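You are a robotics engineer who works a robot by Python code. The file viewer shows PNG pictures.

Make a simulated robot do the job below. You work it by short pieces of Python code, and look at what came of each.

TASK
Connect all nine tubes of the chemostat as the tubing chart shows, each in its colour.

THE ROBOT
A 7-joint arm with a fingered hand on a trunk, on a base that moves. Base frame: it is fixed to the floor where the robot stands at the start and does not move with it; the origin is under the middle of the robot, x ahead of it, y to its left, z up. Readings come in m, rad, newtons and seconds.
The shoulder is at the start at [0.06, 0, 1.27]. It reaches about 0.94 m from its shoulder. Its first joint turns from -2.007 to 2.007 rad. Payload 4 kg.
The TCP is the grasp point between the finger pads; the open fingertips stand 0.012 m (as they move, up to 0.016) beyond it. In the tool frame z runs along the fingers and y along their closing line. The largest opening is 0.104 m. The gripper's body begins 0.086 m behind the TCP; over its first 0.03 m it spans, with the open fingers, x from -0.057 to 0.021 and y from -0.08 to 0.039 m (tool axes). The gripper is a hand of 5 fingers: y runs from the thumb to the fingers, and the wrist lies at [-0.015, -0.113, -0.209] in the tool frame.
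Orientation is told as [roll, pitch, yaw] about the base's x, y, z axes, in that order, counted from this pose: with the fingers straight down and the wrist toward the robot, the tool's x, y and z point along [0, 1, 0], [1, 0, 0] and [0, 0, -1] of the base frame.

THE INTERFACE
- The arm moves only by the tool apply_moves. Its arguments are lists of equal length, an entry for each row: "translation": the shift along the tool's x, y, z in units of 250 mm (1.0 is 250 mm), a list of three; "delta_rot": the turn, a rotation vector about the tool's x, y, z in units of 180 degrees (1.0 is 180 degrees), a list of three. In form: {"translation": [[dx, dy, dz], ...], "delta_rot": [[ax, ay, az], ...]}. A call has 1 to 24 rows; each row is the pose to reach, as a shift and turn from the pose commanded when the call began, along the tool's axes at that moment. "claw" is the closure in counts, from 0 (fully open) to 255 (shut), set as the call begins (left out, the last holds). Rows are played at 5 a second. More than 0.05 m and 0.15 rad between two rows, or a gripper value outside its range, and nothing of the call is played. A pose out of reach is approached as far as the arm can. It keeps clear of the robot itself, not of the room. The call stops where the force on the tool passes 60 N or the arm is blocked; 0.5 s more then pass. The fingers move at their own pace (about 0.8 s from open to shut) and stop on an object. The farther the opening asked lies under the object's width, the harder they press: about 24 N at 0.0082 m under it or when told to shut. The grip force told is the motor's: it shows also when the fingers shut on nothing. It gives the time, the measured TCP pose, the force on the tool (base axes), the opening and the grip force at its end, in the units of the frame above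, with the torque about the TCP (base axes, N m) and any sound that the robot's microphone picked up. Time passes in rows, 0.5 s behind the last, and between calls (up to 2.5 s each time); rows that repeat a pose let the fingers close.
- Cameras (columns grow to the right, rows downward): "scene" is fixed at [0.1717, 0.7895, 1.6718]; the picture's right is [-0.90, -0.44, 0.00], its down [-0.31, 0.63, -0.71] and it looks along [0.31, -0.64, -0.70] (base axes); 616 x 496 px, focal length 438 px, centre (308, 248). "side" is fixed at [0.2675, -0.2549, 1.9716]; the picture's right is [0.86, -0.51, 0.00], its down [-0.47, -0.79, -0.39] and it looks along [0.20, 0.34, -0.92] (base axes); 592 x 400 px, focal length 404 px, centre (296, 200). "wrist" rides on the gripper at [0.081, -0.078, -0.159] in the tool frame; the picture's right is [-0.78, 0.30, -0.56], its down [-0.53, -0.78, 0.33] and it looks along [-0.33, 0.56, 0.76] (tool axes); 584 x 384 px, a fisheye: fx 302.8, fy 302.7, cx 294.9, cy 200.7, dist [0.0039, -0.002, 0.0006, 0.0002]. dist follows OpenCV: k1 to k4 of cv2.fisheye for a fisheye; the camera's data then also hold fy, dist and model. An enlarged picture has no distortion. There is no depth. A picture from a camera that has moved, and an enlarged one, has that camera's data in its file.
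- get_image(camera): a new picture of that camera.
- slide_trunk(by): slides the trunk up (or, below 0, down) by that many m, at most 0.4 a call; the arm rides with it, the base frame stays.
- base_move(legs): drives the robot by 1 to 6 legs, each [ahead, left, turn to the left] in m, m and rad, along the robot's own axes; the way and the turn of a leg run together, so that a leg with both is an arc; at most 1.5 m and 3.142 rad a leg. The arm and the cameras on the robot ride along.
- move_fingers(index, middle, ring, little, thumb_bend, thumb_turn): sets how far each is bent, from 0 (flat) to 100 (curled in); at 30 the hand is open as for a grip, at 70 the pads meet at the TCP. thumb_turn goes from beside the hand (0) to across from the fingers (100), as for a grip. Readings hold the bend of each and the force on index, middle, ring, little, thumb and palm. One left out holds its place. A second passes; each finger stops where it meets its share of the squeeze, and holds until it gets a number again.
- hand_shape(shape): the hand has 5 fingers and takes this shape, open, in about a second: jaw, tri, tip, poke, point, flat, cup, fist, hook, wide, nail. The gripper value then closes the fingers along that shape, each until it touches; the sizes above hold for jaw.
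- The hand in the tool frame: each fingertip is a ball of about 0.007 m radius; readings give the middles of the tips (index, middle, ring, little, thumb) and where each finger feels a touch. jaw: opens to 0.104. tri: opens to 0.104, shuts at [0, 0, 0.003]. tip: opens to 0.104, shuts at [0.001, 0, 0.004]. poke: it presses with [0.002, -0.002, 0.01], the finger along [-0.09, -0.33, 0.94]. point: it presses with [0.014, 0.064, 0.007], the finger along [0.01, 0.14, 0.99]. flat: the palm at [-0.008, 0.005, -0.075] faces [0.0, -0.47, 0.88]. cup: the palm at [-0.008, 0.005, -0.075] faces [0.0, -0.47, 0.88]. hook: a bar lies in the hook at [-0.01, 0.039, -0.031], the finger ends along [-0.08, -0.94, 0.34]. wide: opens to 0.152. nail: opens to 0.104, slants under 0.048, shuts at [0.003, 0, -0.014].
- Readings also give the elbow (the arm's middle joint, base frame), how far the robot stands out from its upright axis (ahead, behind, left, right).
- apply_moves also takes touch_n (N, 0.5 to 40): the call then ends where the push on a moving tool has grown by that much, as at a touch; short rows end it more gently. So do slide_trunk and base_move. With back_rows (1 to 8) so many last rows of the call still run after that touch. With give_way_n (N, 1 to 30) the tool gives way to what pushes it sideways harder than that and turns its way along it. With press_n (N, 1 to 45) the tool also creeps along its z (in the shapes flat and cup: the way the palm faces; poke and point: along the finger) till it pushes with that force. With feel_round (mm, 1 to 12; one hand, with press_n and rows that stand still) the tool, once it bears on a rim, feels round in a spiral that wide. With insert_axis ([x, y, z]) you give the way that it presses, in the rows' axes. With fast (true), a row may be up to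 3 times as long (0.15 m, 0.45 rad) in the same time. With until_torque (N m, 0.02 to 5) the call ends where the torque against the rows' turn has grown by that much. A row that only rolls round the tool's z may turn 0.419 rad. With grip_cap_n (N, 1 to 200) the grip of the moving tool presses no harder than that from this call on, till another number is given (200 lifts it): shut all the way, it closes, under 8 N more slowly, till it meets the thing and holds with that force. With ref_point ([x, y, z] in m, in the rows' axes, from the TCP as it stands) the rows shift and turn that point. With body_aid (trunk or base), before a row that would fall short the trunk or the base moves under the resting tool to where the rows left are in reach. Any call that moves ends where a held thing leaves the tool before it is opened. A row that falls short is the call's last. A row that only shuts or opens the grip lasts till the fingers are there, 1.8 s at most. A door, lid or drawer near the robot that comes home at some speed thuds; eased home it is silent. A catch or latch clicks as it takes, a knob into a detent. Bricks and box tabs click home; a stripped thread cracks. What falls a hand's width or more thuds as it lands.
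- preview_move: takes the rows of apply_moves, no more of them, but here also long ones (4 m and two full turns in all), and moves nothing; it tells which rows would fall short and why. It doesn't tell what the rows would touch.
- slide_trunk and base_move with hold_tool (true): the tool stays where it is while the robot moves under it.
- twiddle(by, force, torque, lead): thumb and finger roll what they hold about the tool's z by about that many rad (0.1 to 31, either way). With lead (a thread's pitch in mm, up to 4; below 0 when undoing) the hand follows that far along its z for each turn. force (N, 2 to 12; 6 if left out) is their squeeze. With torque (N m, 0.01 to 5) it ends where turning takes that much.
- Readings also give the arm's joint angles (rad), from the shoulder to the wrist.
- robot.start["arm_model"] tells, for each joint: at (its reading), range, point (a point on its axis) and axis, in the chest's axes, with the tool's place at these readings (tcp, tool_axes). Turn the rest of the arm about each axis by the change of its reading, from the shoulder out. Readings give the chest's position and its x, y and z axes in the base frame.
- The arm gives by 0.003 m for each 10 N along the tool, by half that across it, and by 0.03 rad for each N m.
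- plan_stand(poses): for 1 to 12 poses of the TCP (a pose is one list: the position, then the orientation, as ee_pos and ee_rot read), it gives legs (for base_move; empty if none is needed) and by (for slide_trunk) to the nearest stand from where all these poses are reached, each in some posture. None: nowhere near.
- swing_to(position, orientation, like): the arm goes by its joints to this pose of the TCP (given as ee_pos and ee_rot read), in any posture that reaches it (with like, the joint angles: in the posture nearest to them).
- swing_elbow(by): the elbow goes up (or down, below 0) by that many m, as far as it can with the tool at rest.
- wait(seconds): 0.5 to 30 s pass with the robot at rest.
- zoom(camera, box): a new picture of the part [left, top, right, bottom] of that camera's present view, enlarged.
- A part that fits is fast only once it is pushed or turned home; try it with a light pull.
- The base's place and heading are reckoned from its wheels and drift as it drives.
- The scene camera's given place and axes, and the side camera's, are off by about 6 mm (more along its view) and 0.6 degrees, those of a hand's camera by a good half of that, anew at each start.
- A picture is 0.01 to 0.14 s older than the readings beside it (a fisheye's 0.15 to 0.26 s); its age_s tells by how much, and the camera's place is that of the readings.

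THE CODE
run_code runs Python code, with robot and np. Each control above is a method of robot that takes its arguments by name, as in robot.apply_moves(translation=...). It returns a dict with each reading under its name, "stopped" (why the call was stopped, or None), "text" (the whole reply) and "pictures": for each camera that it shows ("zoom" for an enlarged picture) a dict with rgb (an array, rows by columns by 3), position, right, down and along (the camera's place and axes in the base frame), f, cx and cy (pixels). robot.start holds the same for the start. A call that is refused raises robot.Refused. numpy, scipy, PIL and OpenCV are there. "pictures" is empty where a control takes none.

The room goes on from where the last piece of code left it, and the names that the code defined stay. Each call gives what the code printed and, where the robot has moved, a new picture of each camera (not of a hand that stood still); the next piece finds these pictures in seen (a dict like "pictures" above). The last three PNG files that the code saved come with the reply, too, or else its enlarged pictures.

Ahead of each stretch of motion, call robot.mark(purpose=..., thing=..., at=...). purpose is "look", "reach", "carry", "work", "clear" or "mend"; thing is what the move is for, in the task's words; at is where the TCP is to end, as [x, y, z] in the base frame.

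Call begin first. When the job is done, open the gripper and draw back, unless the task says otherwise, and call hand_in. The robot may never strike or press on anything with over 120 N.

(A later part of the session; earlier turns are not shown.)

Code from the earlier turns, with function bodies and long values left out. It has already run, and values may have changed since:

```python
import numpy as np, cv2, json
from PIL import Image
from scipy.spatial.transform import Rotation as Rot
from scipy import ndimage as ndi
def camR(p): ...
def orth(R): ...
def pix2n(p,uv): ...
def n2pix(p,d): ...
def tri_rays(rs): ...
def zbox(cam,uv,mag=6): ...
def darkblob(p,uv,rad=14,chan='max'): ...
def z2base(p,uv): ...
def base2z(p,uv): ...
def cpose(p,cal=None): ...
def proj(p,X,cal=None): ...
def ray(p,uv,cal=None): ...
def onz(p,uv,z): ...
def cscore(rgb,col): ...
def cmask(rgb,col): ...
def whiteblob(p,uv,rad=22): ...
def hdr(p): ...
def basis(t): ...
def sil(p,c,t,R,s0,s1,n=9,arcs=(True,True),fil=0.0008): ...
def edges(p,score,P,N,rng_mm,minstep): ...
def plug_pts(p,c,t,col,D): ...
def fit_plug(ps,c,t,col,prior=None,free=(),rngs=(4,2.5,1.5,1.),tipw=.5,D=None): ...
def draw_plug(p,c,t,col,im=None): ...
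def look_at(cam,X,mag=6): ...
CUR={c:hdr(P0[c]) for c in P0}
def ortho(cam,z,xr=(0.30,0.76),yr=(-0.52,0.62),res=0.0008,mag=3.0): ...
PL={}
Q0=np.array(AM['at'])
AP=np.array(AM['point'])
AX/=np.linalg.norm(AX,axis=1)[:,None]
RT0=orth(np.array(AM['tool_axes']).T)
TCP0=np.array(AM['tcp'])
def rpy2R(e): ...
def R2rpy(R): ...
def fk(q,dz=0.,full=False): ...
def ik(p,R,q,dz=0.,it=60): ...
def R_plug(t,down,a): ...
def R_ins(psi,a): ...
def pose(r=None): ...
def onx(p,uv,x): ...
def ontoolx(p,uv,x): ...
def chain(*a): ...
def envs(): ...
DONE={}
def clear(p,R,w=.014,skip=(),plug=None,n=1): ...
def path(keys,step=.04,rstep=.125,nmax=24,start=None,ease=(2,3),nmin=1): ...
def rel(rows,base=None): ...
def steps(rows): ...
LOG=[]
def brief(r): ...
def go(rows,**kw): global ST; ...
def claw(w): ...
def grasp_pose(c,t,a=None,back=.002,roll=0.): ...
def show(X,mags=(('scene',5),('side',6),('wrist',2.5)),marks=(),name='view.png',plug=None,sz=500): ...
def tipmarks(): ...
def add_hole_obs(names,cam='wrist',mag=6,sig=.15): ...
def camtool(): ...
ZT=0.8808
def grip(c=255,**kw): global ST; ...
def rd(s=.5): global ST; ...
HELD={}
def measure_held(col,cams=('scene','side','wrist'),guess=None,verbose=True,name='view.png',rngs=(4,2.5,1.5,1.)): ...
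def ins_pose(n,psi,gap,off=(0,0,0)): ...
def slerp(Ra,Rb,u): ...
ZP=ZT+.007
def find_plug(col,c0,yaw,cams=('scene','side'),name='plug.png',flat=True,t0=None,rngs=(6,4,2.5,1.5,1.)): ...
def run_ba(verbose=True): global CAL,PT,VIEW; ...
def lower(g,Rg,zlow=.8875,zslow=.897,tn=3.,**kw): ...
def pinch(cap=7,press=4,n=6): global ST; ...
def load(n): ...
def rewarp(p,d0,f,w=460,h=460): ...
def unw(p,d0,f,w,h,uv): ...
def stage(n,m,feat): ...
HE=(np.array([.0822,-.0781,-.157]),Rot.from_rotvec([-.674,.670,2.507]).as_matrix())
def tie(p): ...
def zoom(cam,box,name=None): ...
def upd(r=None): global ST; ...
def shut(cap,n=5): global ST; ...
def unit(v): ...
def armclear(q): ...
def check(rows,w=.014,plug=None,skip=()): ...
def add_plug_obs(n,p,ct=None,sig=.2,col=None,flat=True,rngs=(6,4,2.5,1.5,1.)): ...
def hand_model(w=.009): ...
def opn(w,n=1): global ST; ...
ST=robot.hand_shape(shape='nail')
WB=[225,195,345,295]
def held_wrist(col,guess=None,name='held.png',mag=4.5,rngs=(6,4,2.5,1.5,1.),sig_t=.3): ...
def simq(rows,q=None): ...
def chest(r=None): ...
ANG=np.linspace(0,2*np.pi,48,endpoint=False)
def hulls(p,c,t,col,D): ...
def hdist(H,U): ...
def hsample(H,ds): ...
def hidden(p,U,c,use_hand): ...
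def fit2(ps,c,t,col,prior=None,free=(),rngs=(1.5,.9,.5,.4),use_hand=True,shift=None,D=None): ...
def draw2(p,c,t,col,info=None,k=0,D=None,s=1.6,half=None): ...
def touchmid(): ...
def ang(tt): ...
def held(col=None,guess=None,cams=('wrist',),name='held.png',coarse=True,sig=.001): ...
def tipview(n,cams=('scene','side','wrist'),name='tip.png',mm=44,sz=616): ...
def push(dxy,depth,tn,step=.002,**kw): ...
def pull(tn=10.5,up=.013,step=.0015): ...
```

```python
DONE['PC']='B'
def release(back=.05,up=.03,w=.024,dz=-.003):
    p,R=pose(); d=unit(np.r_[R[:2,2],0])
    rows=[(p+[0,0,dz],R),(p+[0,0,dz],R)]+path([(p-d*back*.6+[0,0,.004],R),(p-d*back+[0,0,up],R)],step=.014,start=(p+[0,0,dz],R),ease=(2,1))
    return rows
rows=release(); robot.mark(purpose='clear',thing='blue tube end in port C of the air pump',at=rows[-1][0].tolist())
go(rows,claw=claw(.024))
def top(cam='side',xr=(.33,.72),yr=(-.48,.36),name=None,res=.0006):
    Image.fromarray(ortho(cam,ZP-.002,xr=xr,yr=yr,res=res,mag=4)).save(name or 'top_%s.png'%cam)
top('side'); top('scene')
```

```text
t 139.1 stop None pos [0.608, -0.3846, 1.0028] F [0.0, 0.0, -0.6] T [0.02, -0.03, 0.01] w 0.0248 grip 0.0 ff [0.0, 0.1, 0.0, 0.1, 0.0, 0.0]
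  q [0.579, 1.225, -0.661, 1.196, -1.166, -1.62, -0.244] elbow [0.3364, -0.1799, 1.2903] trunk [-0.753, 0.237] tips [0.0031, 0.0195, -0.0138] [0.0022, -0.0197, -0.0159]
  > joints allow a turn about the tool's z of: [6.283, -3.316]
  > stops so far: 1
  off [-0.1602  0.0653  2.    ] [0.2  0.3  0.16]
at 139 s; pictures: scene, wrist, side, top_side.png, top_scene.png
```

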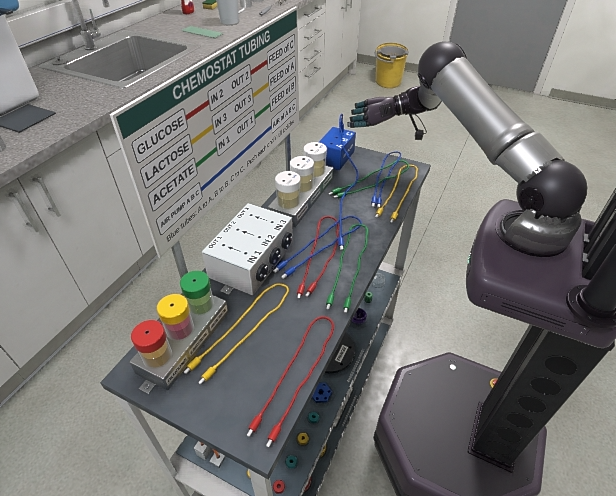

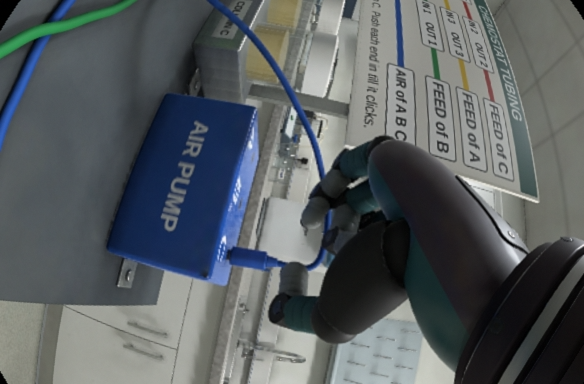

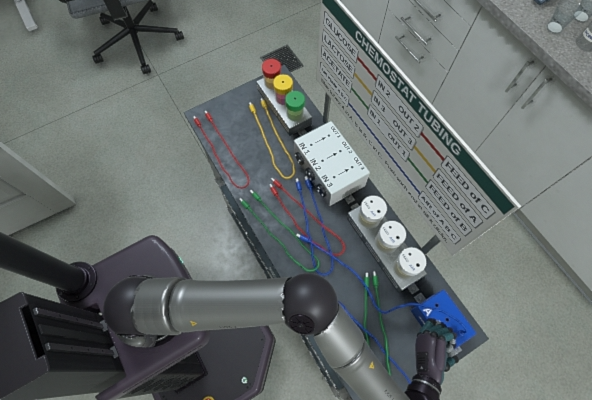

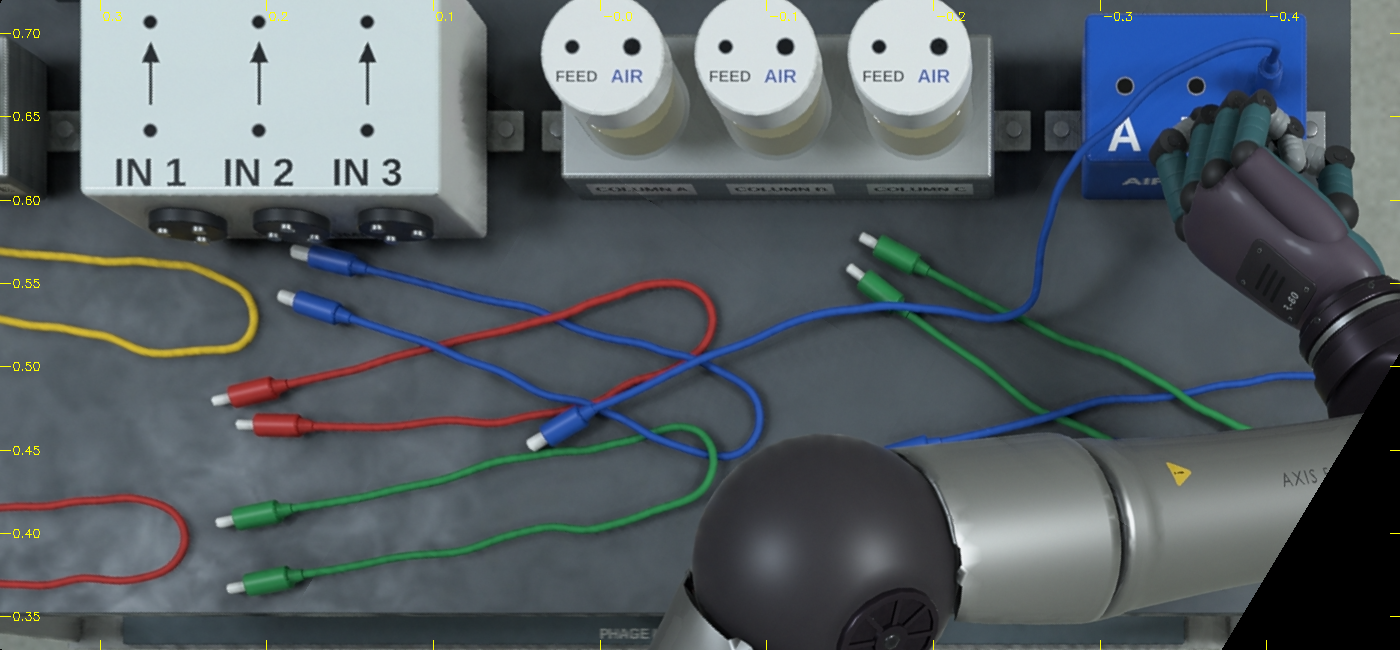

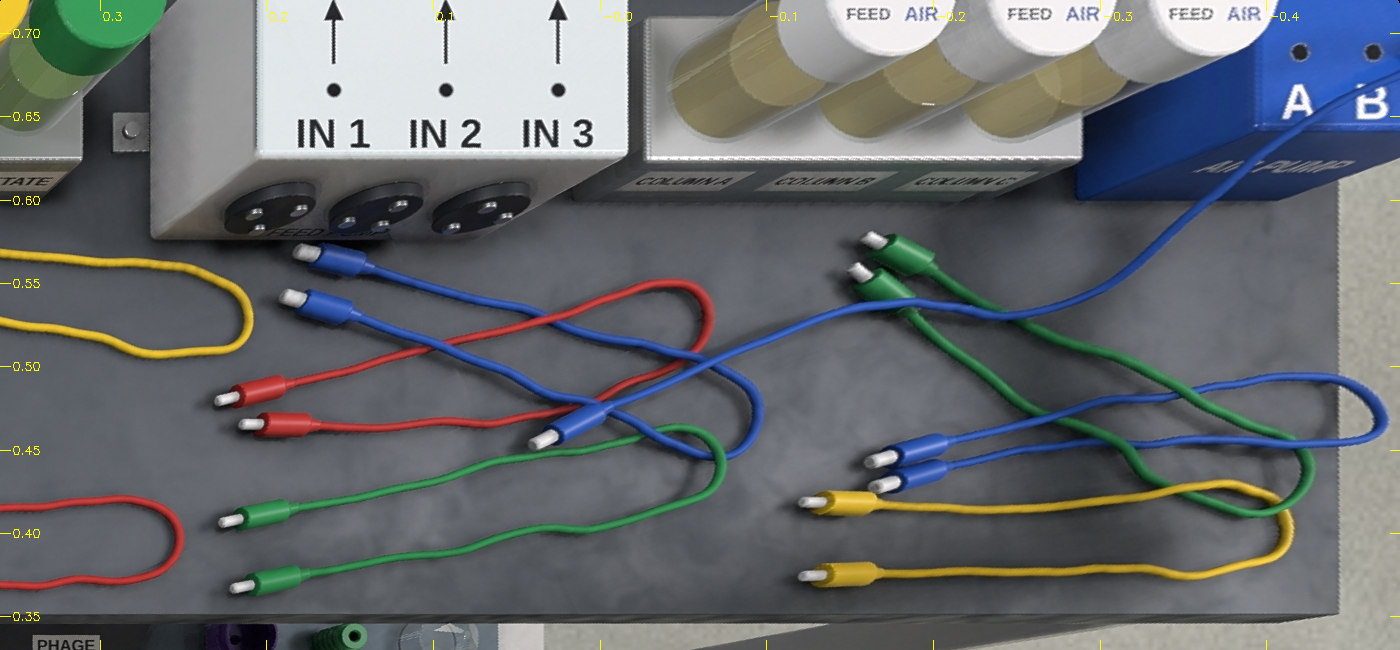

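```python
def find2(col,c0,yaw,cams=('scene','side'),flat=False,name=None,pitch=0.,rngs=(6,4,2.5,1.5,1.),use_hand=False):
    a=np.radians(yaw); b=np.radians(pitch); t=np.array([np.sin(a)*np.cos(b),np.cos(a)*np.cos(b),np.sin(b)]); c=np.array([c0[0],c0[1],c0[2] if len(c0)>2 else ZP])
    ps=[look_at(k,c,6) for k in cams]; pri=(lambda c,t:[(c[2]-ZP)/.0007,t[2]/.03]) if flat else None
    c,t,i=fit_plug(ps,c,t,col,prior=pri,rngs=rngs)
    c,t,i=fit2(ps,c,t,col,prior=pri,use_hand=use_hand,shift=[1. if k=='wrist' and len(cams)>1 else .05 for k in cams],rngs=(1.2,.8))
    if name: Image.fromarray(np.hstack([draw2(q,c,t,col,None,k,s=450/q['rgb'].shape[0])[:448] for k,q in enumerate(ps)])).save(name)
    print('plug',c,'yaw',np.degrees(np.arctan2(t[0],t[1])).round(1),'pitch',np.degrees(np.arcsin(t[2])).round(1),'inl',i['inl'],i['n']); return c,t
def footprint(poses,c,w=.02,cams=('side',),half=.075,name='foot.png',model=None,zmax=.016):
    ims=[]; res=.00025; xr=(c[0]-half,c[0]+half); yr=(c[1]-half,c[1]+half)
    for cam in cams:
        base=ortho(cam,ZT+.004,xr=xr,yr=yr,res=res,mag=6)
        for g,R in poses:
            im=base.copy(); nm,X,r=(model or hand_model)(w); X=g+X@R.T
            for n,x,rr in zip(nm,X,r):
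                h=x[2]-rr-ZT
                if h<zmax: cv2.circle(im,(int((yr[1]-x[1])/res),int((xr[1]-x[0])/res)),int(rr/res),(255,0,255) if h<.005 else (0,255,255),1,cv2.LINE_AA)
            ims.append(im)
    Image.fromarray(np.hstack(ims)).save(name)
PL['BLb']=find2('B',[.464,.019,ZP+.003],-30,name='plug.png')
c,t=PL['BLb']
def gp(c,t,a=22,yaw=0,back=.002,roll=0,zc=None,side=0.):
    "nail grasp; a is counted from the plug's own axis"
    t=Rot.from_rotvec([0,0,np.radians(yaw)]).apply(t); g,R=grasp_pose(c,t,a=np.radians(a),back=back,roll=np.radians(roll))
    if zc is not None: g[2]+=zc-(c-back*t)[2]
    return g+side*R[:,1],R
footprint([gp(c,t),gp(c,t,yaw=-25),gp(c,t,yaw=25)],c)
```

```text
plug [0.4641 0.0203 0.8905] yaw -28.5 pitch -7.2 inl 100 105
at 139 s; pictures: plug.png, foot.png
```

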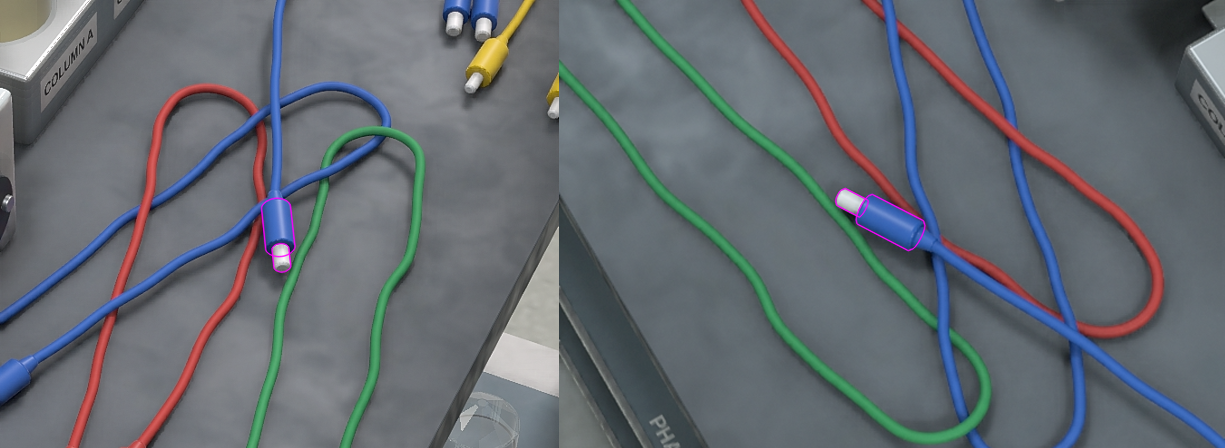

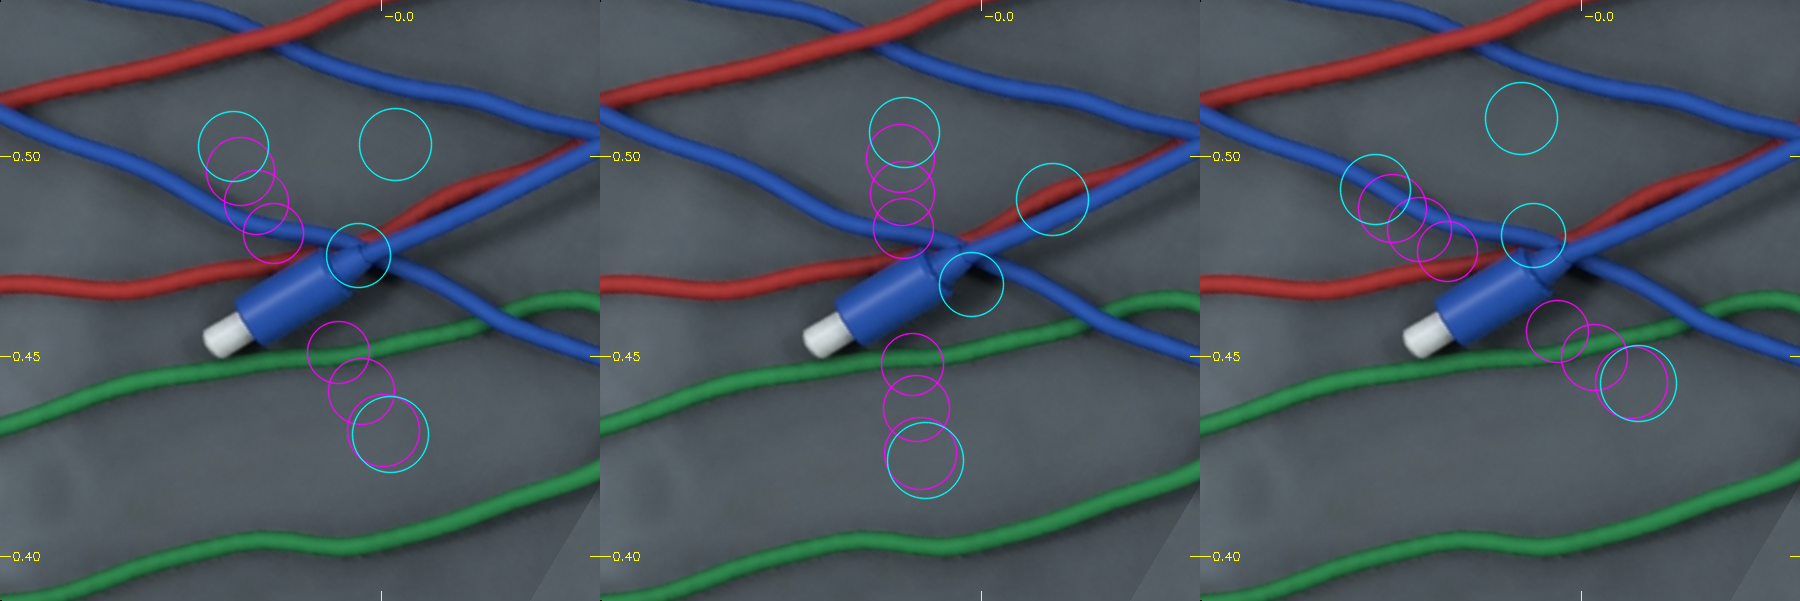

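```python
g,Rg=gp(c,t,a=25,yaw=0,back=.002)
p_,R_=pose()
rows=path([(np.array([.53,-.33,1.08]),slerp(R_,Rg,.15)),(np.array([.47,-.05,1.06]),slerp(R_,Rg,.8)),(g+[0,0,.10],Rg),(g+[0,0,.02],Rg)],step=.04,rstep=.13)
if check(rows,.022):
    robot.mark(purpose='reach',thing='blue tube of line C, second end',at=g.tolist())
    go(rows+[rows[-1]],claw=claw(.021))
    PL['BLb']=find2('B',c,-28.5,pitch=-7,cams=('wrist','scene'),use_hand=True,name='plug.png')
    ps=show(c,marks=tipmarks(),mags=(('scene',6),('wrist',3)),plug=(c,t,'B'))
```

```text
rows 18 steps [0.038 0.123] least 17 (0.0224, 'table', 'itip') end (0.0224, 'table', 'itip') forearm (0.15, 'table') qend [-0.21  0.89 -0.58  2.04 -1.37 -1.03  1.05] ik 0.0001
   ['every row is in reach']
t 143.9 stop None pos [0.4618, 0.0221, 0.8957] F [0.6, 0.2, 0.1] T [0.0, -0.01, 0.03] w 0.0204 grip 0.1 ff [0.0, 0.0, 0.0, 0.1, 0.1, 0.0]
  q [-0.293, 0.93, -0.675, 2.056, -1.321, -1.103, 1.051] elbow [0.3258, 0.0818, 1.3781] trunk [-0.753, 0.237] tips [0.0031, 0.0176, -0.0131] [0.0015, -0.019, -0.0148]
  > joints allow a turn about the tool's z of: [1.047, -5.236]
  > stops so far: 1
  off [-2.7793  0.9304 -0.6163] [ 0.02 -0.32  0.21]
plug [0.4635 0.0219 0.8922] yaw -28.6 pitch -7.7 inl 115 131
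at 144 s; pictures: scene, wrist, side, plug.png, view.png
```

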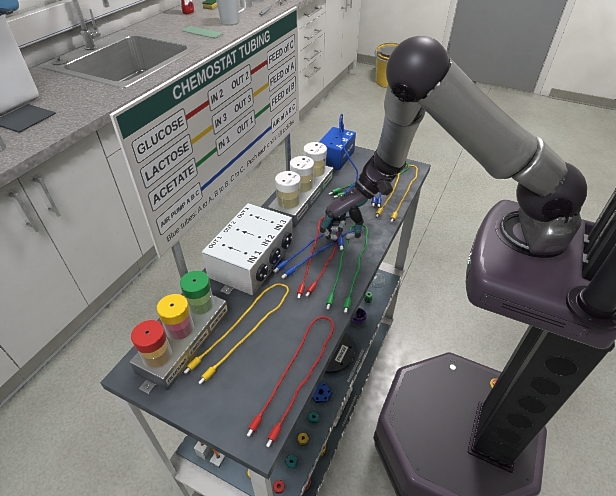

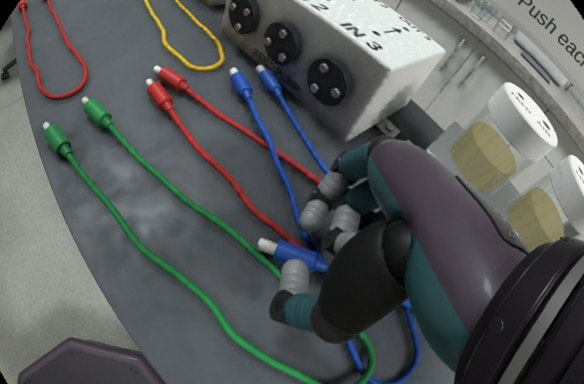

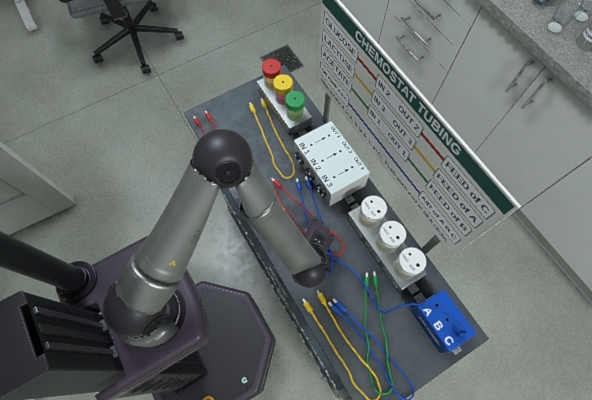

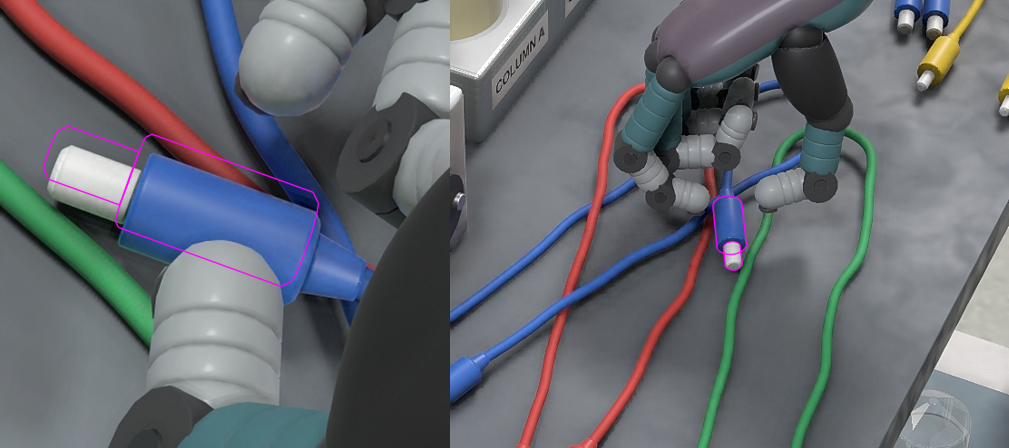

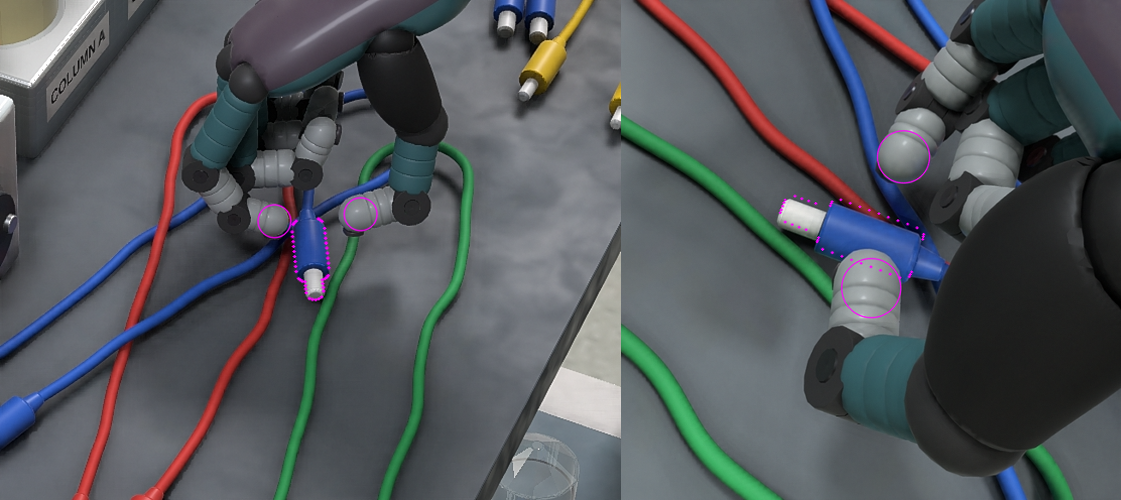

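```python
def refine_wrist(c,t,col,name=None):
    "the lying plug as the hand camera sees it, at its known height"
    q=look_at('wrist',c,5); z0=c[2]; t0=t.copy(); c0=c.copy(); pri=lambda c,t:np.r_[(c[2]-z0)/.0007,(t-t0)/.04,(c-c0)/.005]
    c,t,i=fit_plug([q],c,t,col,prior=pri,rngs=(5,3,2)); c,t,i=fit2([q],c,t,col,prior=pri,rngs=(1.2,.7))
    print('wrist says',((c-c0)*1000).round(1),'inl',i['inl'],i['n'])
    if name: Image.fromarray(draw2(q,c,t,col,i,s=1)).save(name)
    return (c,t) if i['inl']>25 and np.linalg.norm(c-c0)<.007 else (c0,t0)
cw,tw=refine_wrist(c,t,'B')
g,Rg=gp(cw,tw,a=25,back=.002); print(g)
lower(g,Rg,tn=3.,zlow=g[2]-.001,zslow=g[2]+.007)
W=[zoom('wrist',WB)]
shut(12); W.append(zoom('wrist',WB))
Image.fromarray(np.hstack([w['rgb'] for w in W])).save('cmp.png')
```

```text
wrist says [-1.7 -0.7  0.6] inl 70 74
[0.4632 0.0199 0.8769]
t 146.1 stop stopped in row 7: the force on the tool changed by as much as was asked; the commanded pose now lies on the row's line, as far along as the tool got pos [0.4657, 0.0194, 0.8783] F [0.2, -1.0, 0.7] T [0.04, -0.02, 0.02] w 0.021 grip 0.1 ff [0.0, 0.0, 0.1, 0.1, 0.0, 0.0]
  q [-0.295, 0.969, -0.656, 2.058, -1.243, -1.068, 0.993] elbow [0.3356, 0.0824, 1.3693] trunk [-0.753, 0.237] tips [0.0025, 0.0175, -0.0142] [0.0025, -0.0187, -0.0145]
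  > joints allow a turn about the tool's z of: [4.363, -5.411]
  > stops so far: 1
  > stopped in row 7: the force on the tool changed by as much as was asked; the commanded pose now lies on the row's line, as far along as the tool got
  off [ 2.4715 -0.4866  2.3763] [ 0.34 -0.08 -0.04]
t 148.1 stop None pos [0.4635, 0.0184, 0.8777] F [0.4, -0.8, 0.5] T [-0.01, -0.06, -0.01] w 0.0072 grip 12.0 ff [10.2, 0.1, 0.1, 0.0, 10.6, 0.0]
  q [-0.293, 0.969, -0.656, 2.059, -1.243, -1.068, 0.99] elbow [0.3356, 0.0824, 1.3693] trunk [-0.753, 0.237] tips [0.0054, 0.0108, -0.0143] [0.0023, -0.0128, -0.0155]
  > mean force: [0.62, -0.07, 1.56]
  > touch: [[0.0036, 0.0056, -0.014], -, -, -, [0.0028, -0.0075, -0.0148]]
  > joints allow a turn about the tool's z of: [4.363, -5.411]
  > stops so far: 1
at 148 s; pictures: scene, wrist, side, cmp.png
```

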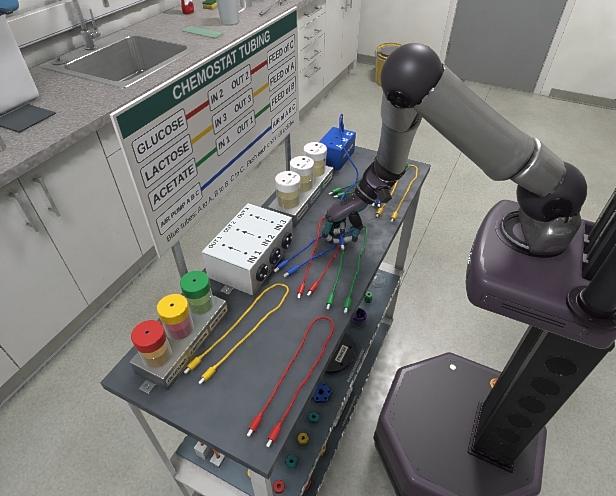

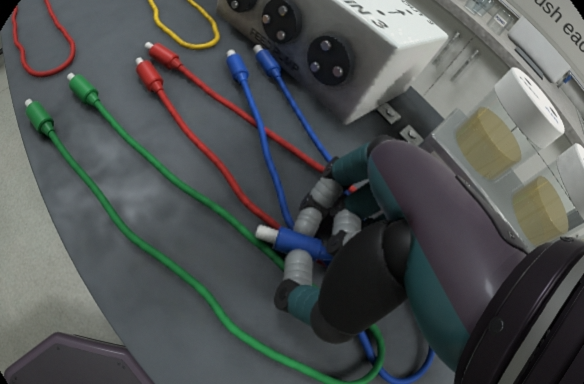

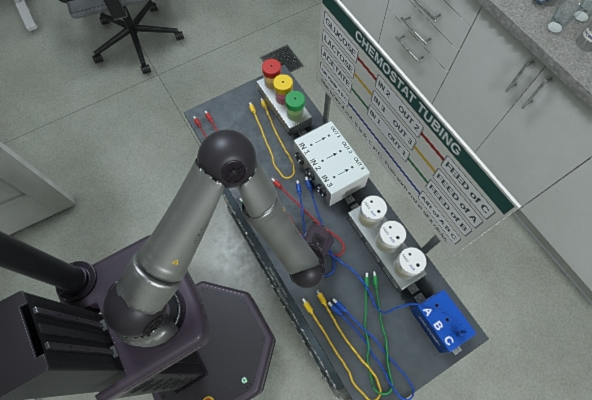

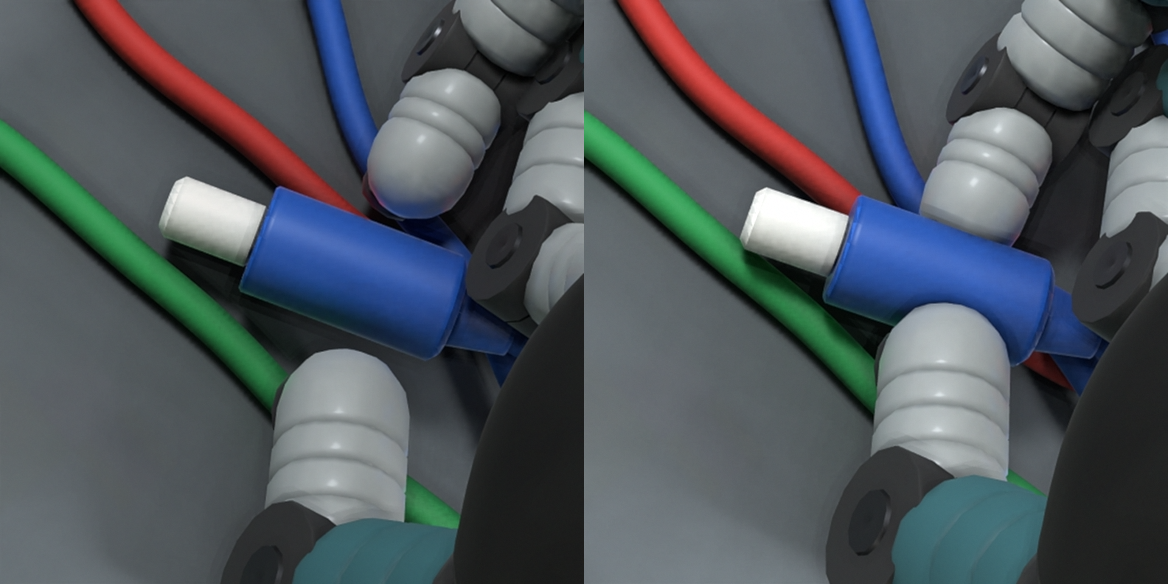

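```python
p_,R_=pose()
robot.mark(purpose='carry',thing='blue tube end to AIR of column C',at=(PT['AC']+[0,0,.015]).tolist())
go([(p_+[0,0,z],R_) for z in(.005,.013,.022,.03,.035)])
a25=np.radians(25); NOM25=(np.array([.003,-.001,-.0145])+.002*np.array([np.cos(a25),0,np.sin(a25)]),np.array([np.cos(a25),0,np.sin(a25)]))
held('B',NOM25)
ps=show(pose()[0],mags=(('scene',4),),name='view.png')
def fkr(l):
    global chest
    o,R=np.array(l['chest position']),orth(np.array(l['chest axes']).T); q=l['joint angles']
    for i in range(7):
        p=o+R@AP[i]; a=R@AX[i]; dR=Rot.from_rotvec(a*(q[i]-Q0[i])).as_matrix(); o=p+dR@(o-p); R=dR@R
    return o+R@TCP0,R@RT0
for l in LOG[::3]:
    p,R=pose(l); f,Rf=fkr(l); print(l['time'],((p-f)*1000).round(1),(Rot.from_matrix(R@Rf.T).as_rotvec()*1000).round(0),end=' | ')
```

```text
t 149.7 stop None pos [0.4648, 0.0194, 0.9127] F [-0.1, 0.2, 0.5] T [-0.02, -0.01, 0.0] w 0.0068 grip 12.2 ff [11.3, 0.0, 0.1, 0.0, 11.3, 0.1]
  q [-0.321, 0.866, -0.702, 2.084, -1.337, -1.051, 1.068] elbow [0.3131, 0.0841, 1.4009] trunk [-0.753, 0.237] tips [0.0054, 0.0089, -0.0134] [0.0024, -0.0121, -0.0159]
  > touch: [[0.0041, 0.0046, -0.0136], -, -, -, [0.0033, -0.0069, -0.0146]]
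  > joints allow a turn about the tool's z of: [4.363, -5.411]
  > stops so far: 1
  off [ 1.3  1.  -0. ] [0. 0. 0.]
held [  6.1  -1.7 -13. ] a,side (np.float64(20.1), np.float64(-3.9)) pinch at -3.0 miss [ 0.1  0.4 -0.2] inl 70 72 shift [[-0.0, 0.0]] | world tip [0.4492 0.0421 0.9248] tilt [-29.7  48.8]
4.3 [-1.2  2.4 -2.1] [ 0.  0. -1.] | 8.2 [-2.3  1.7 -2.7] [-4.  1. -1.] | 21.4 [ 2.6  0.6 -2.6] [-6. -0. -4.] | 29.3 [1.9 2.4 0.2] [-2. -1. -1.] | 33.5 [ 0.8  2.4 -1.7] [-1.  2.  0.] | 38.1 [ 1.1  1.7 -0.9] [0. 1. 1.] | 43.6 [1.8 2.1 0.9] [-1. -1.  2.] | 70.0 [-2.1  2.3  1.6] [-5. -1.  2.] | 75.2 [ 0.8  3.2 -0.1] [-3. -1. -2.] | 84.0 [-0.6  3.1 -0.6] [-2.  3.  1.] | 88.8 [-0.9  2.7  0.3] [-2.  3.  2.] | 108.0 [-1.   0.1  1.4] [-1.  1. -1.] | 134.7 [0.8 2.9 0.6] [-3. -2. -3.] | 143.9 [ 0.   0.3 -0.5] [-2.  2.  0.] | 149.7 [ 0.9  3.1 -0. ] [-1.  0. -0.] |
at 150 s; pictures: scene, wrist, side, held.png, view.png
```

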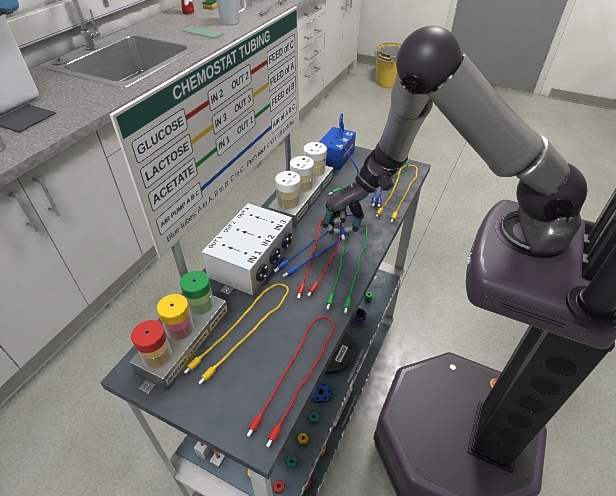

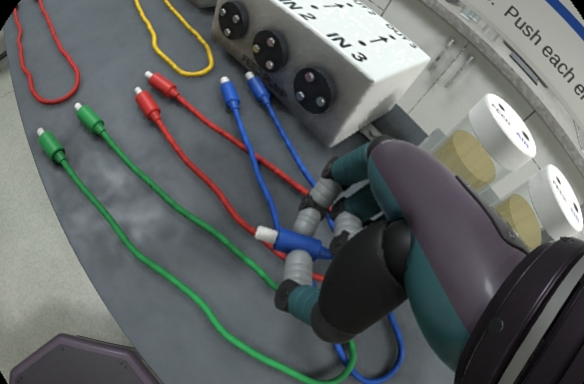

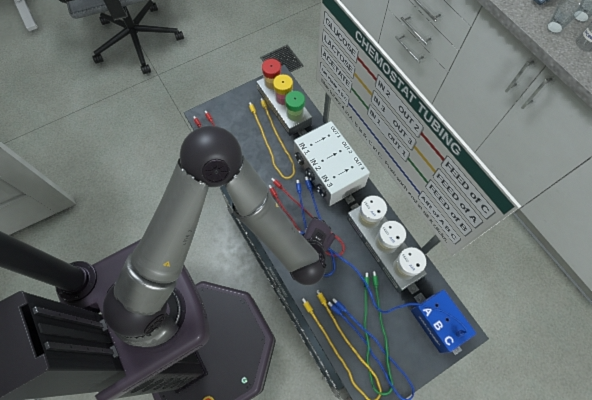

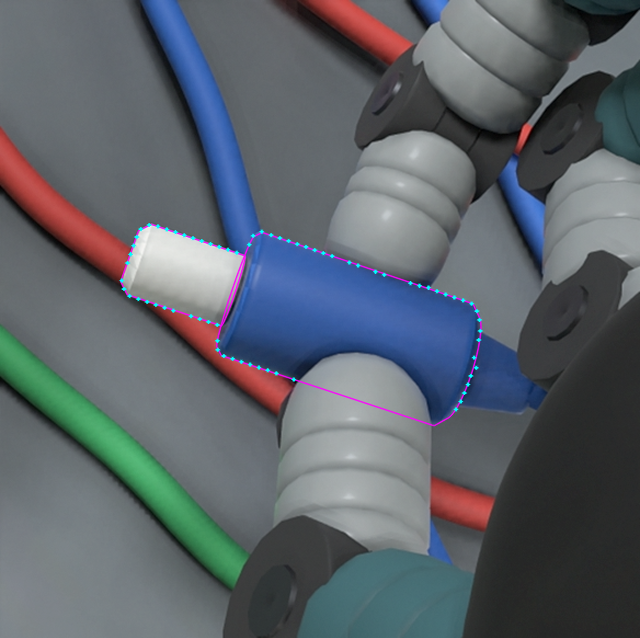

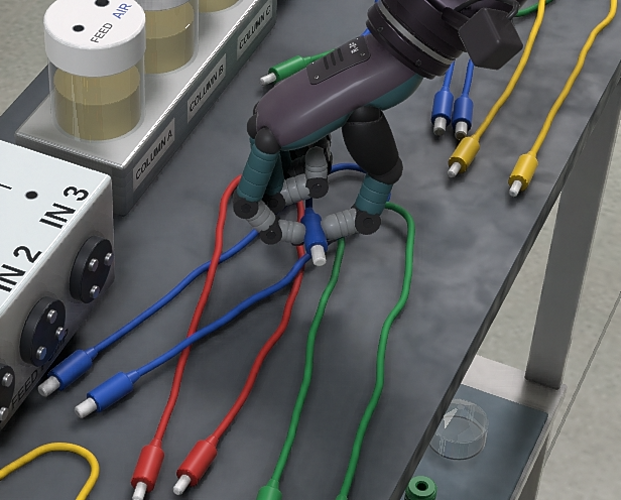

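```python
FKOFF=(np.array([0,.0021,-.0003]),Rot.from_rotvec([-.002,.0006,-.0003]).as_matrix())
FUSE={}
def pose(r=None):
    r=r or ST
    if FUSE.get('id') is r: return FUSE['p'].copy(),FUSE['R'].copy()
    p,R=np.array(r['ee_pos']),rpy2R(r['ee_rot']); f,Rf=fkr(r)
    return .6*p+.4*(f+FKOFF[0]),slerp(R,FKOFF[1]@Rf,.4)
def upd(r=None):
    global ST
    if r is not None: ST=r
    FUSE.clear()
    for c in ('scene','side','wrist'):
        p=robot.get_image(camera=c)['pictures'][c]; p['cam']=c; CUR[c]=p
    w=CUR['wrist']; Rt=orth(camR(w))@HE[1].T; p,R=pose(); R=slerp(R,Rt,.3); pt=w['position']-R@HE[0]
    FUSE.update(id=ST,p=.75*p+.25*pt,R=R); tie(w)
upd()
p_,R_=pose(); h,Rh=ins_pose('AC',-58,.012)
rows=path([(p_+[0,-.015,.06],slerp(R_,Rh,.1)),(np.array([.52,-.11,1.07]),slerp(R_,Rh,.7)),(h+[-.02,.01,.04],Rh),(h,Rh)],step=.018,rstep=.08)
if check(rows,.008,plug=(HELD['c'],HELD['t'])):
    go(rows); rd(.5)
    if ST['width']>.004:
        held(); tipview('AC')
```

```text
rows 24 steps [0.019 0.087] least 23 (0.012, 'colC', 'ptip') end (0.012, 'colC', 'ptip') forearm (0.132, 'colB') qend [-0.57  1.31 -1.21  1.88 -0.1  -0.84 -0.08] ik 0.0001
   ['every row is in reach']
t 154.9 stop None pos [0.655, -0.2199, 1.0441] F [-0.1, -0.6, 0.0] T [0.01, -0.02, -0.02] w 0.0068 grip 11.9 ff [11.3, 0.0, 0.1, 0.1, 11.3, 0.0]
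  q [-0.586, 1.326, -1.227, 1.878, -0.105, -0.84, -0.061] elbow [0.3477, 0.1875, 1.2566] trunk [-0.753, 0.237] tips [0.0054, 0.0089, -0.0134] [0.0024, -0.0121, -0.0159]
  > touch: [[0.0054, 0.0053, -0.0145], -, -, -, [0.0028, -0.0065, -0.0151]]
  > joints allow a turn about the tool's z of: [5.934, -3.84]
  > stops so far: 1
  off [0.2856 0.7165 1.0449] [-0.52  0.16 -0.03]
t 155.6 stop None pos [0.6551, -0.2196, 1.0445] F [0.3, -1.0, -0.2] T [0.02, -0.04, 0.03] w 0.0068 grip 11.7 ff [11.1, 0.1, 0.1, 0.1, 11.1, 0.0]
  q [-0.588, 1.326, -1.229, 1.878, -0.103, -0.838, -0.061] elbow [0.3477, 0.1875, 1.2566] trunk [-0.753, 0.237] tips [0.0054, 0.0089, -0.0134] [0.0024, -0.0121, -0.0159]
  > mean force: [0.32, 0.21, -0.05]
  > touch: [[0.0046, 0.0051, -0.014], -, -, -, [0.0029, -0.0077, -0.0144]]
  > stops so far: 1
held [  5.9  -1.4 -12.5] a,side (np.float64(18.5), np.float64(-4.0)) pinch at -2.7 miss [ 0.3  0.2 -1. ] inl 58 63 shift [[-0.0, 0.0]] | world tip [ 0.6463 -0.2077  1.0189] tilt [-0.9  0.7]
at 156 s; pictures: scene, wrist, side, held.png, tip.png
```

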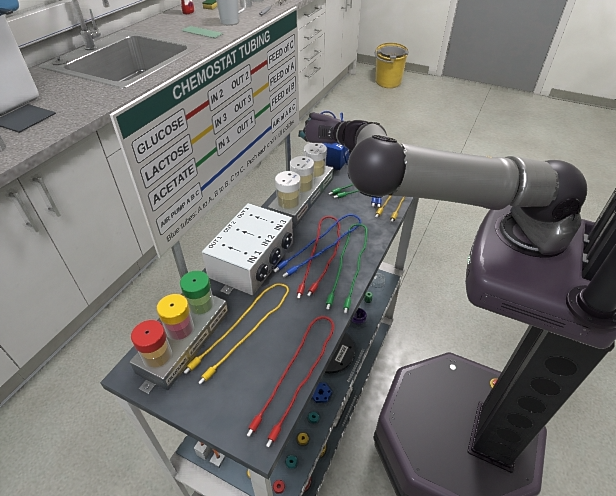

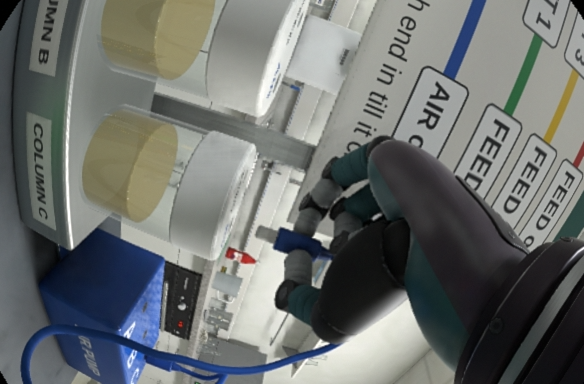

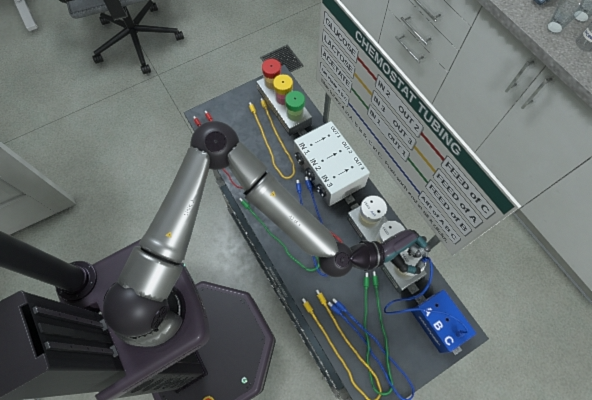

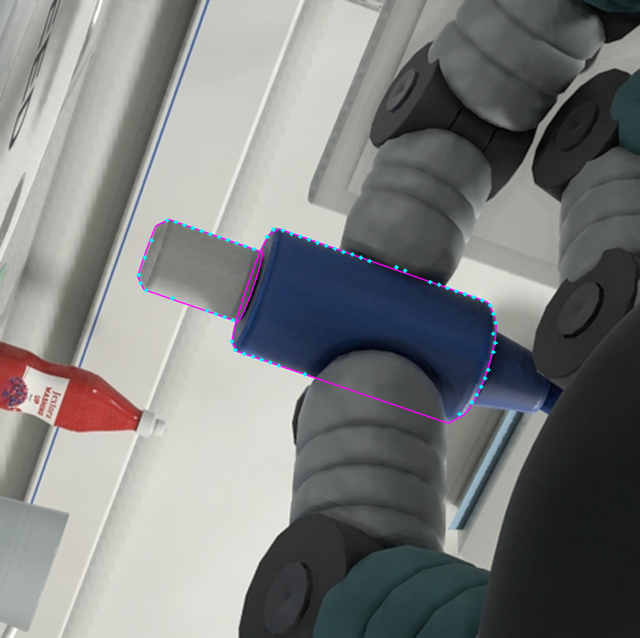

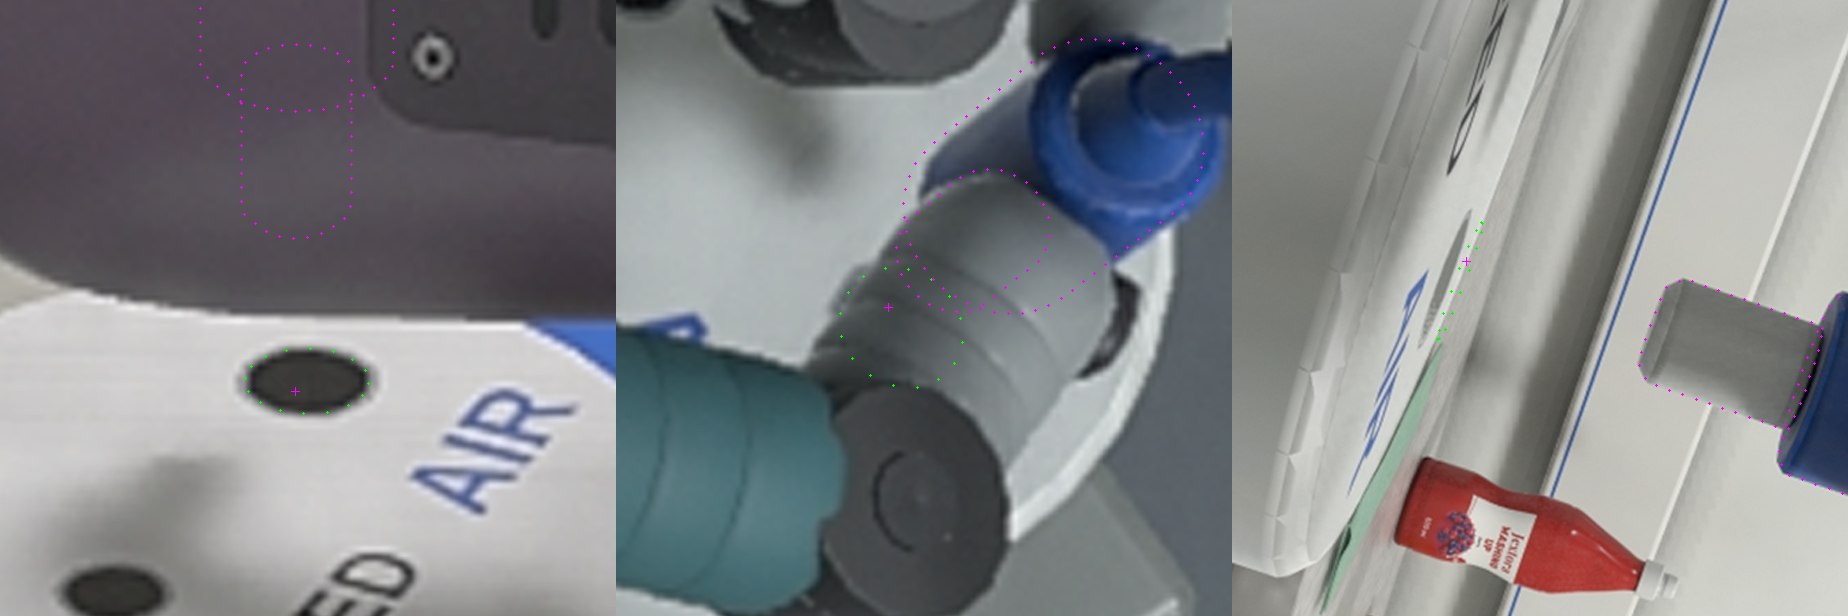

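```python
def hole_in_wrist(n,manual=None):
    "where the hand camera sees the port; returns the shift of the hand that explains it"
    q=look_at('wrist',PT[n],6); o,Rc=cpose(q); sc=q['f']/((PT[n]-o)@Rc[:,2])/1000; u0=proj(q,PT[n])
    r=.0044 if n in('PA','PB','PC','AA','AB','AC') else .0034
    U=proj(q,PT[n]+r*np.c_[np.cos(ANG),np.sin(ANG),0*ANG])-u0; hs=int(7*sc); m=np.zeros((2*hs+1,2*hs+1),np.uint8)
    cv2.fillConvexPoly(m,((U+hs)*16).astype(np.int32),255,cv2.LINE_AA,4); m=m/255.
    ring=ndi.binary_dilation(m>.3,iterations=max(2,int(.7*sc)))&(m<.1); K=(ring/ring.sum()-m/m.sum()).astype(np.float32)
    g=np.log(q['rgb'].max(2).astype(np.float32)+10); S=cv2.filter2D(g,-1,K)
    yy,xx=np.mgrid[:S.shape[0],:S.shape[1]]; d=np.hypot(xx+.5-u0[0],yy+.5-u0[1])/sc; S=np.where(d<4,S*(1-(d/9)**2),-1)
    iy,ix=np.unravel_index(S.argmax(),S.shape); u=np.array([ix+.5,iy+.5]); du=(u-u0)/sc
    dirn=Rc@pix2n(q,u); v=PT[n]-o; dl=v-(v@dirn)*dirn
    print('hole in wrist: off mm',du.round(2),'score',round(float(S.max()),2),'hand shift',(dl*1000).round(2)); return dl,float(S.max())
def aim(n,cams=('wrist','side'),usehole=True,minscore=.1,name='tip.png'):
    upd(); ok=False
    if usehole:
        dl,s=hole_in_wrist(n); ok=s>minscore
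        if ok: FUSE['p']=FUSE['p']+dl; tie(CUR['wrist'])
    held(name=None,coarse=True); p,R=pose(); c,t=p+R@HELD['c'],R@HELD['t']; c0=c.copy(); t0=t.copy()
    if len(cams)>1:
        ps=[look_at(k,c+.005*t,6 if k!='wrist' else 5) for k in cams]
        c,t,i=fit2(ps,c,t,HELD['col'],prior=lambda c,t:np.r_[(c-c0)/.0012,(t-t0)/.03],shift=[(.25 if ok else .8) if k=='wrist' else .2 for k in cams],rngs=(2.5,1.5,.9,.6))
        print('all views: moved',((c-c0)*1000).round(1),'points',[sum(len(x) for x in e[0]) for e in i['E']],'inl',i['inl'],i['n'],'shift',i['sh'].round(1).tolist())
        HELD.update(c=R.T@(c-p),t=R.T@t)
    tip=c+.025*t; e=PT[n]-tip; print('tip to port mm',(e*1000).round(1),'tilt',np.degrees(t[:2]).round(1)); tipview(n,name=name); return e
e=aim('AC')
```

```text
hole in wrist: off mm [-1.   -0.31] score 0.45 hand shift [ 0.09 -0.02  1.03]
held [  5.9  -1.4 -12.5] a,side (np.float64(18.0), np.float64(-4.2)) pinch at -2.7 miss [ 0.3  0.2 -1. ] inl 62 66 shift [[-0.0, 0.0]] | world tip [ 0.6461 -0.2076  1.0199] tilt [-1.4  1.1]
all views: moved [ 0.5 -0.3  0.2] points [65, 13] inl 68 78 shift [[-0.1, -0.0], [0.3, -0.1]]
tip to port mm [ -0.5  -1.4 -15.2] tilt [-1.9  1.4]
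at 156 s; pictures: tip.png
```

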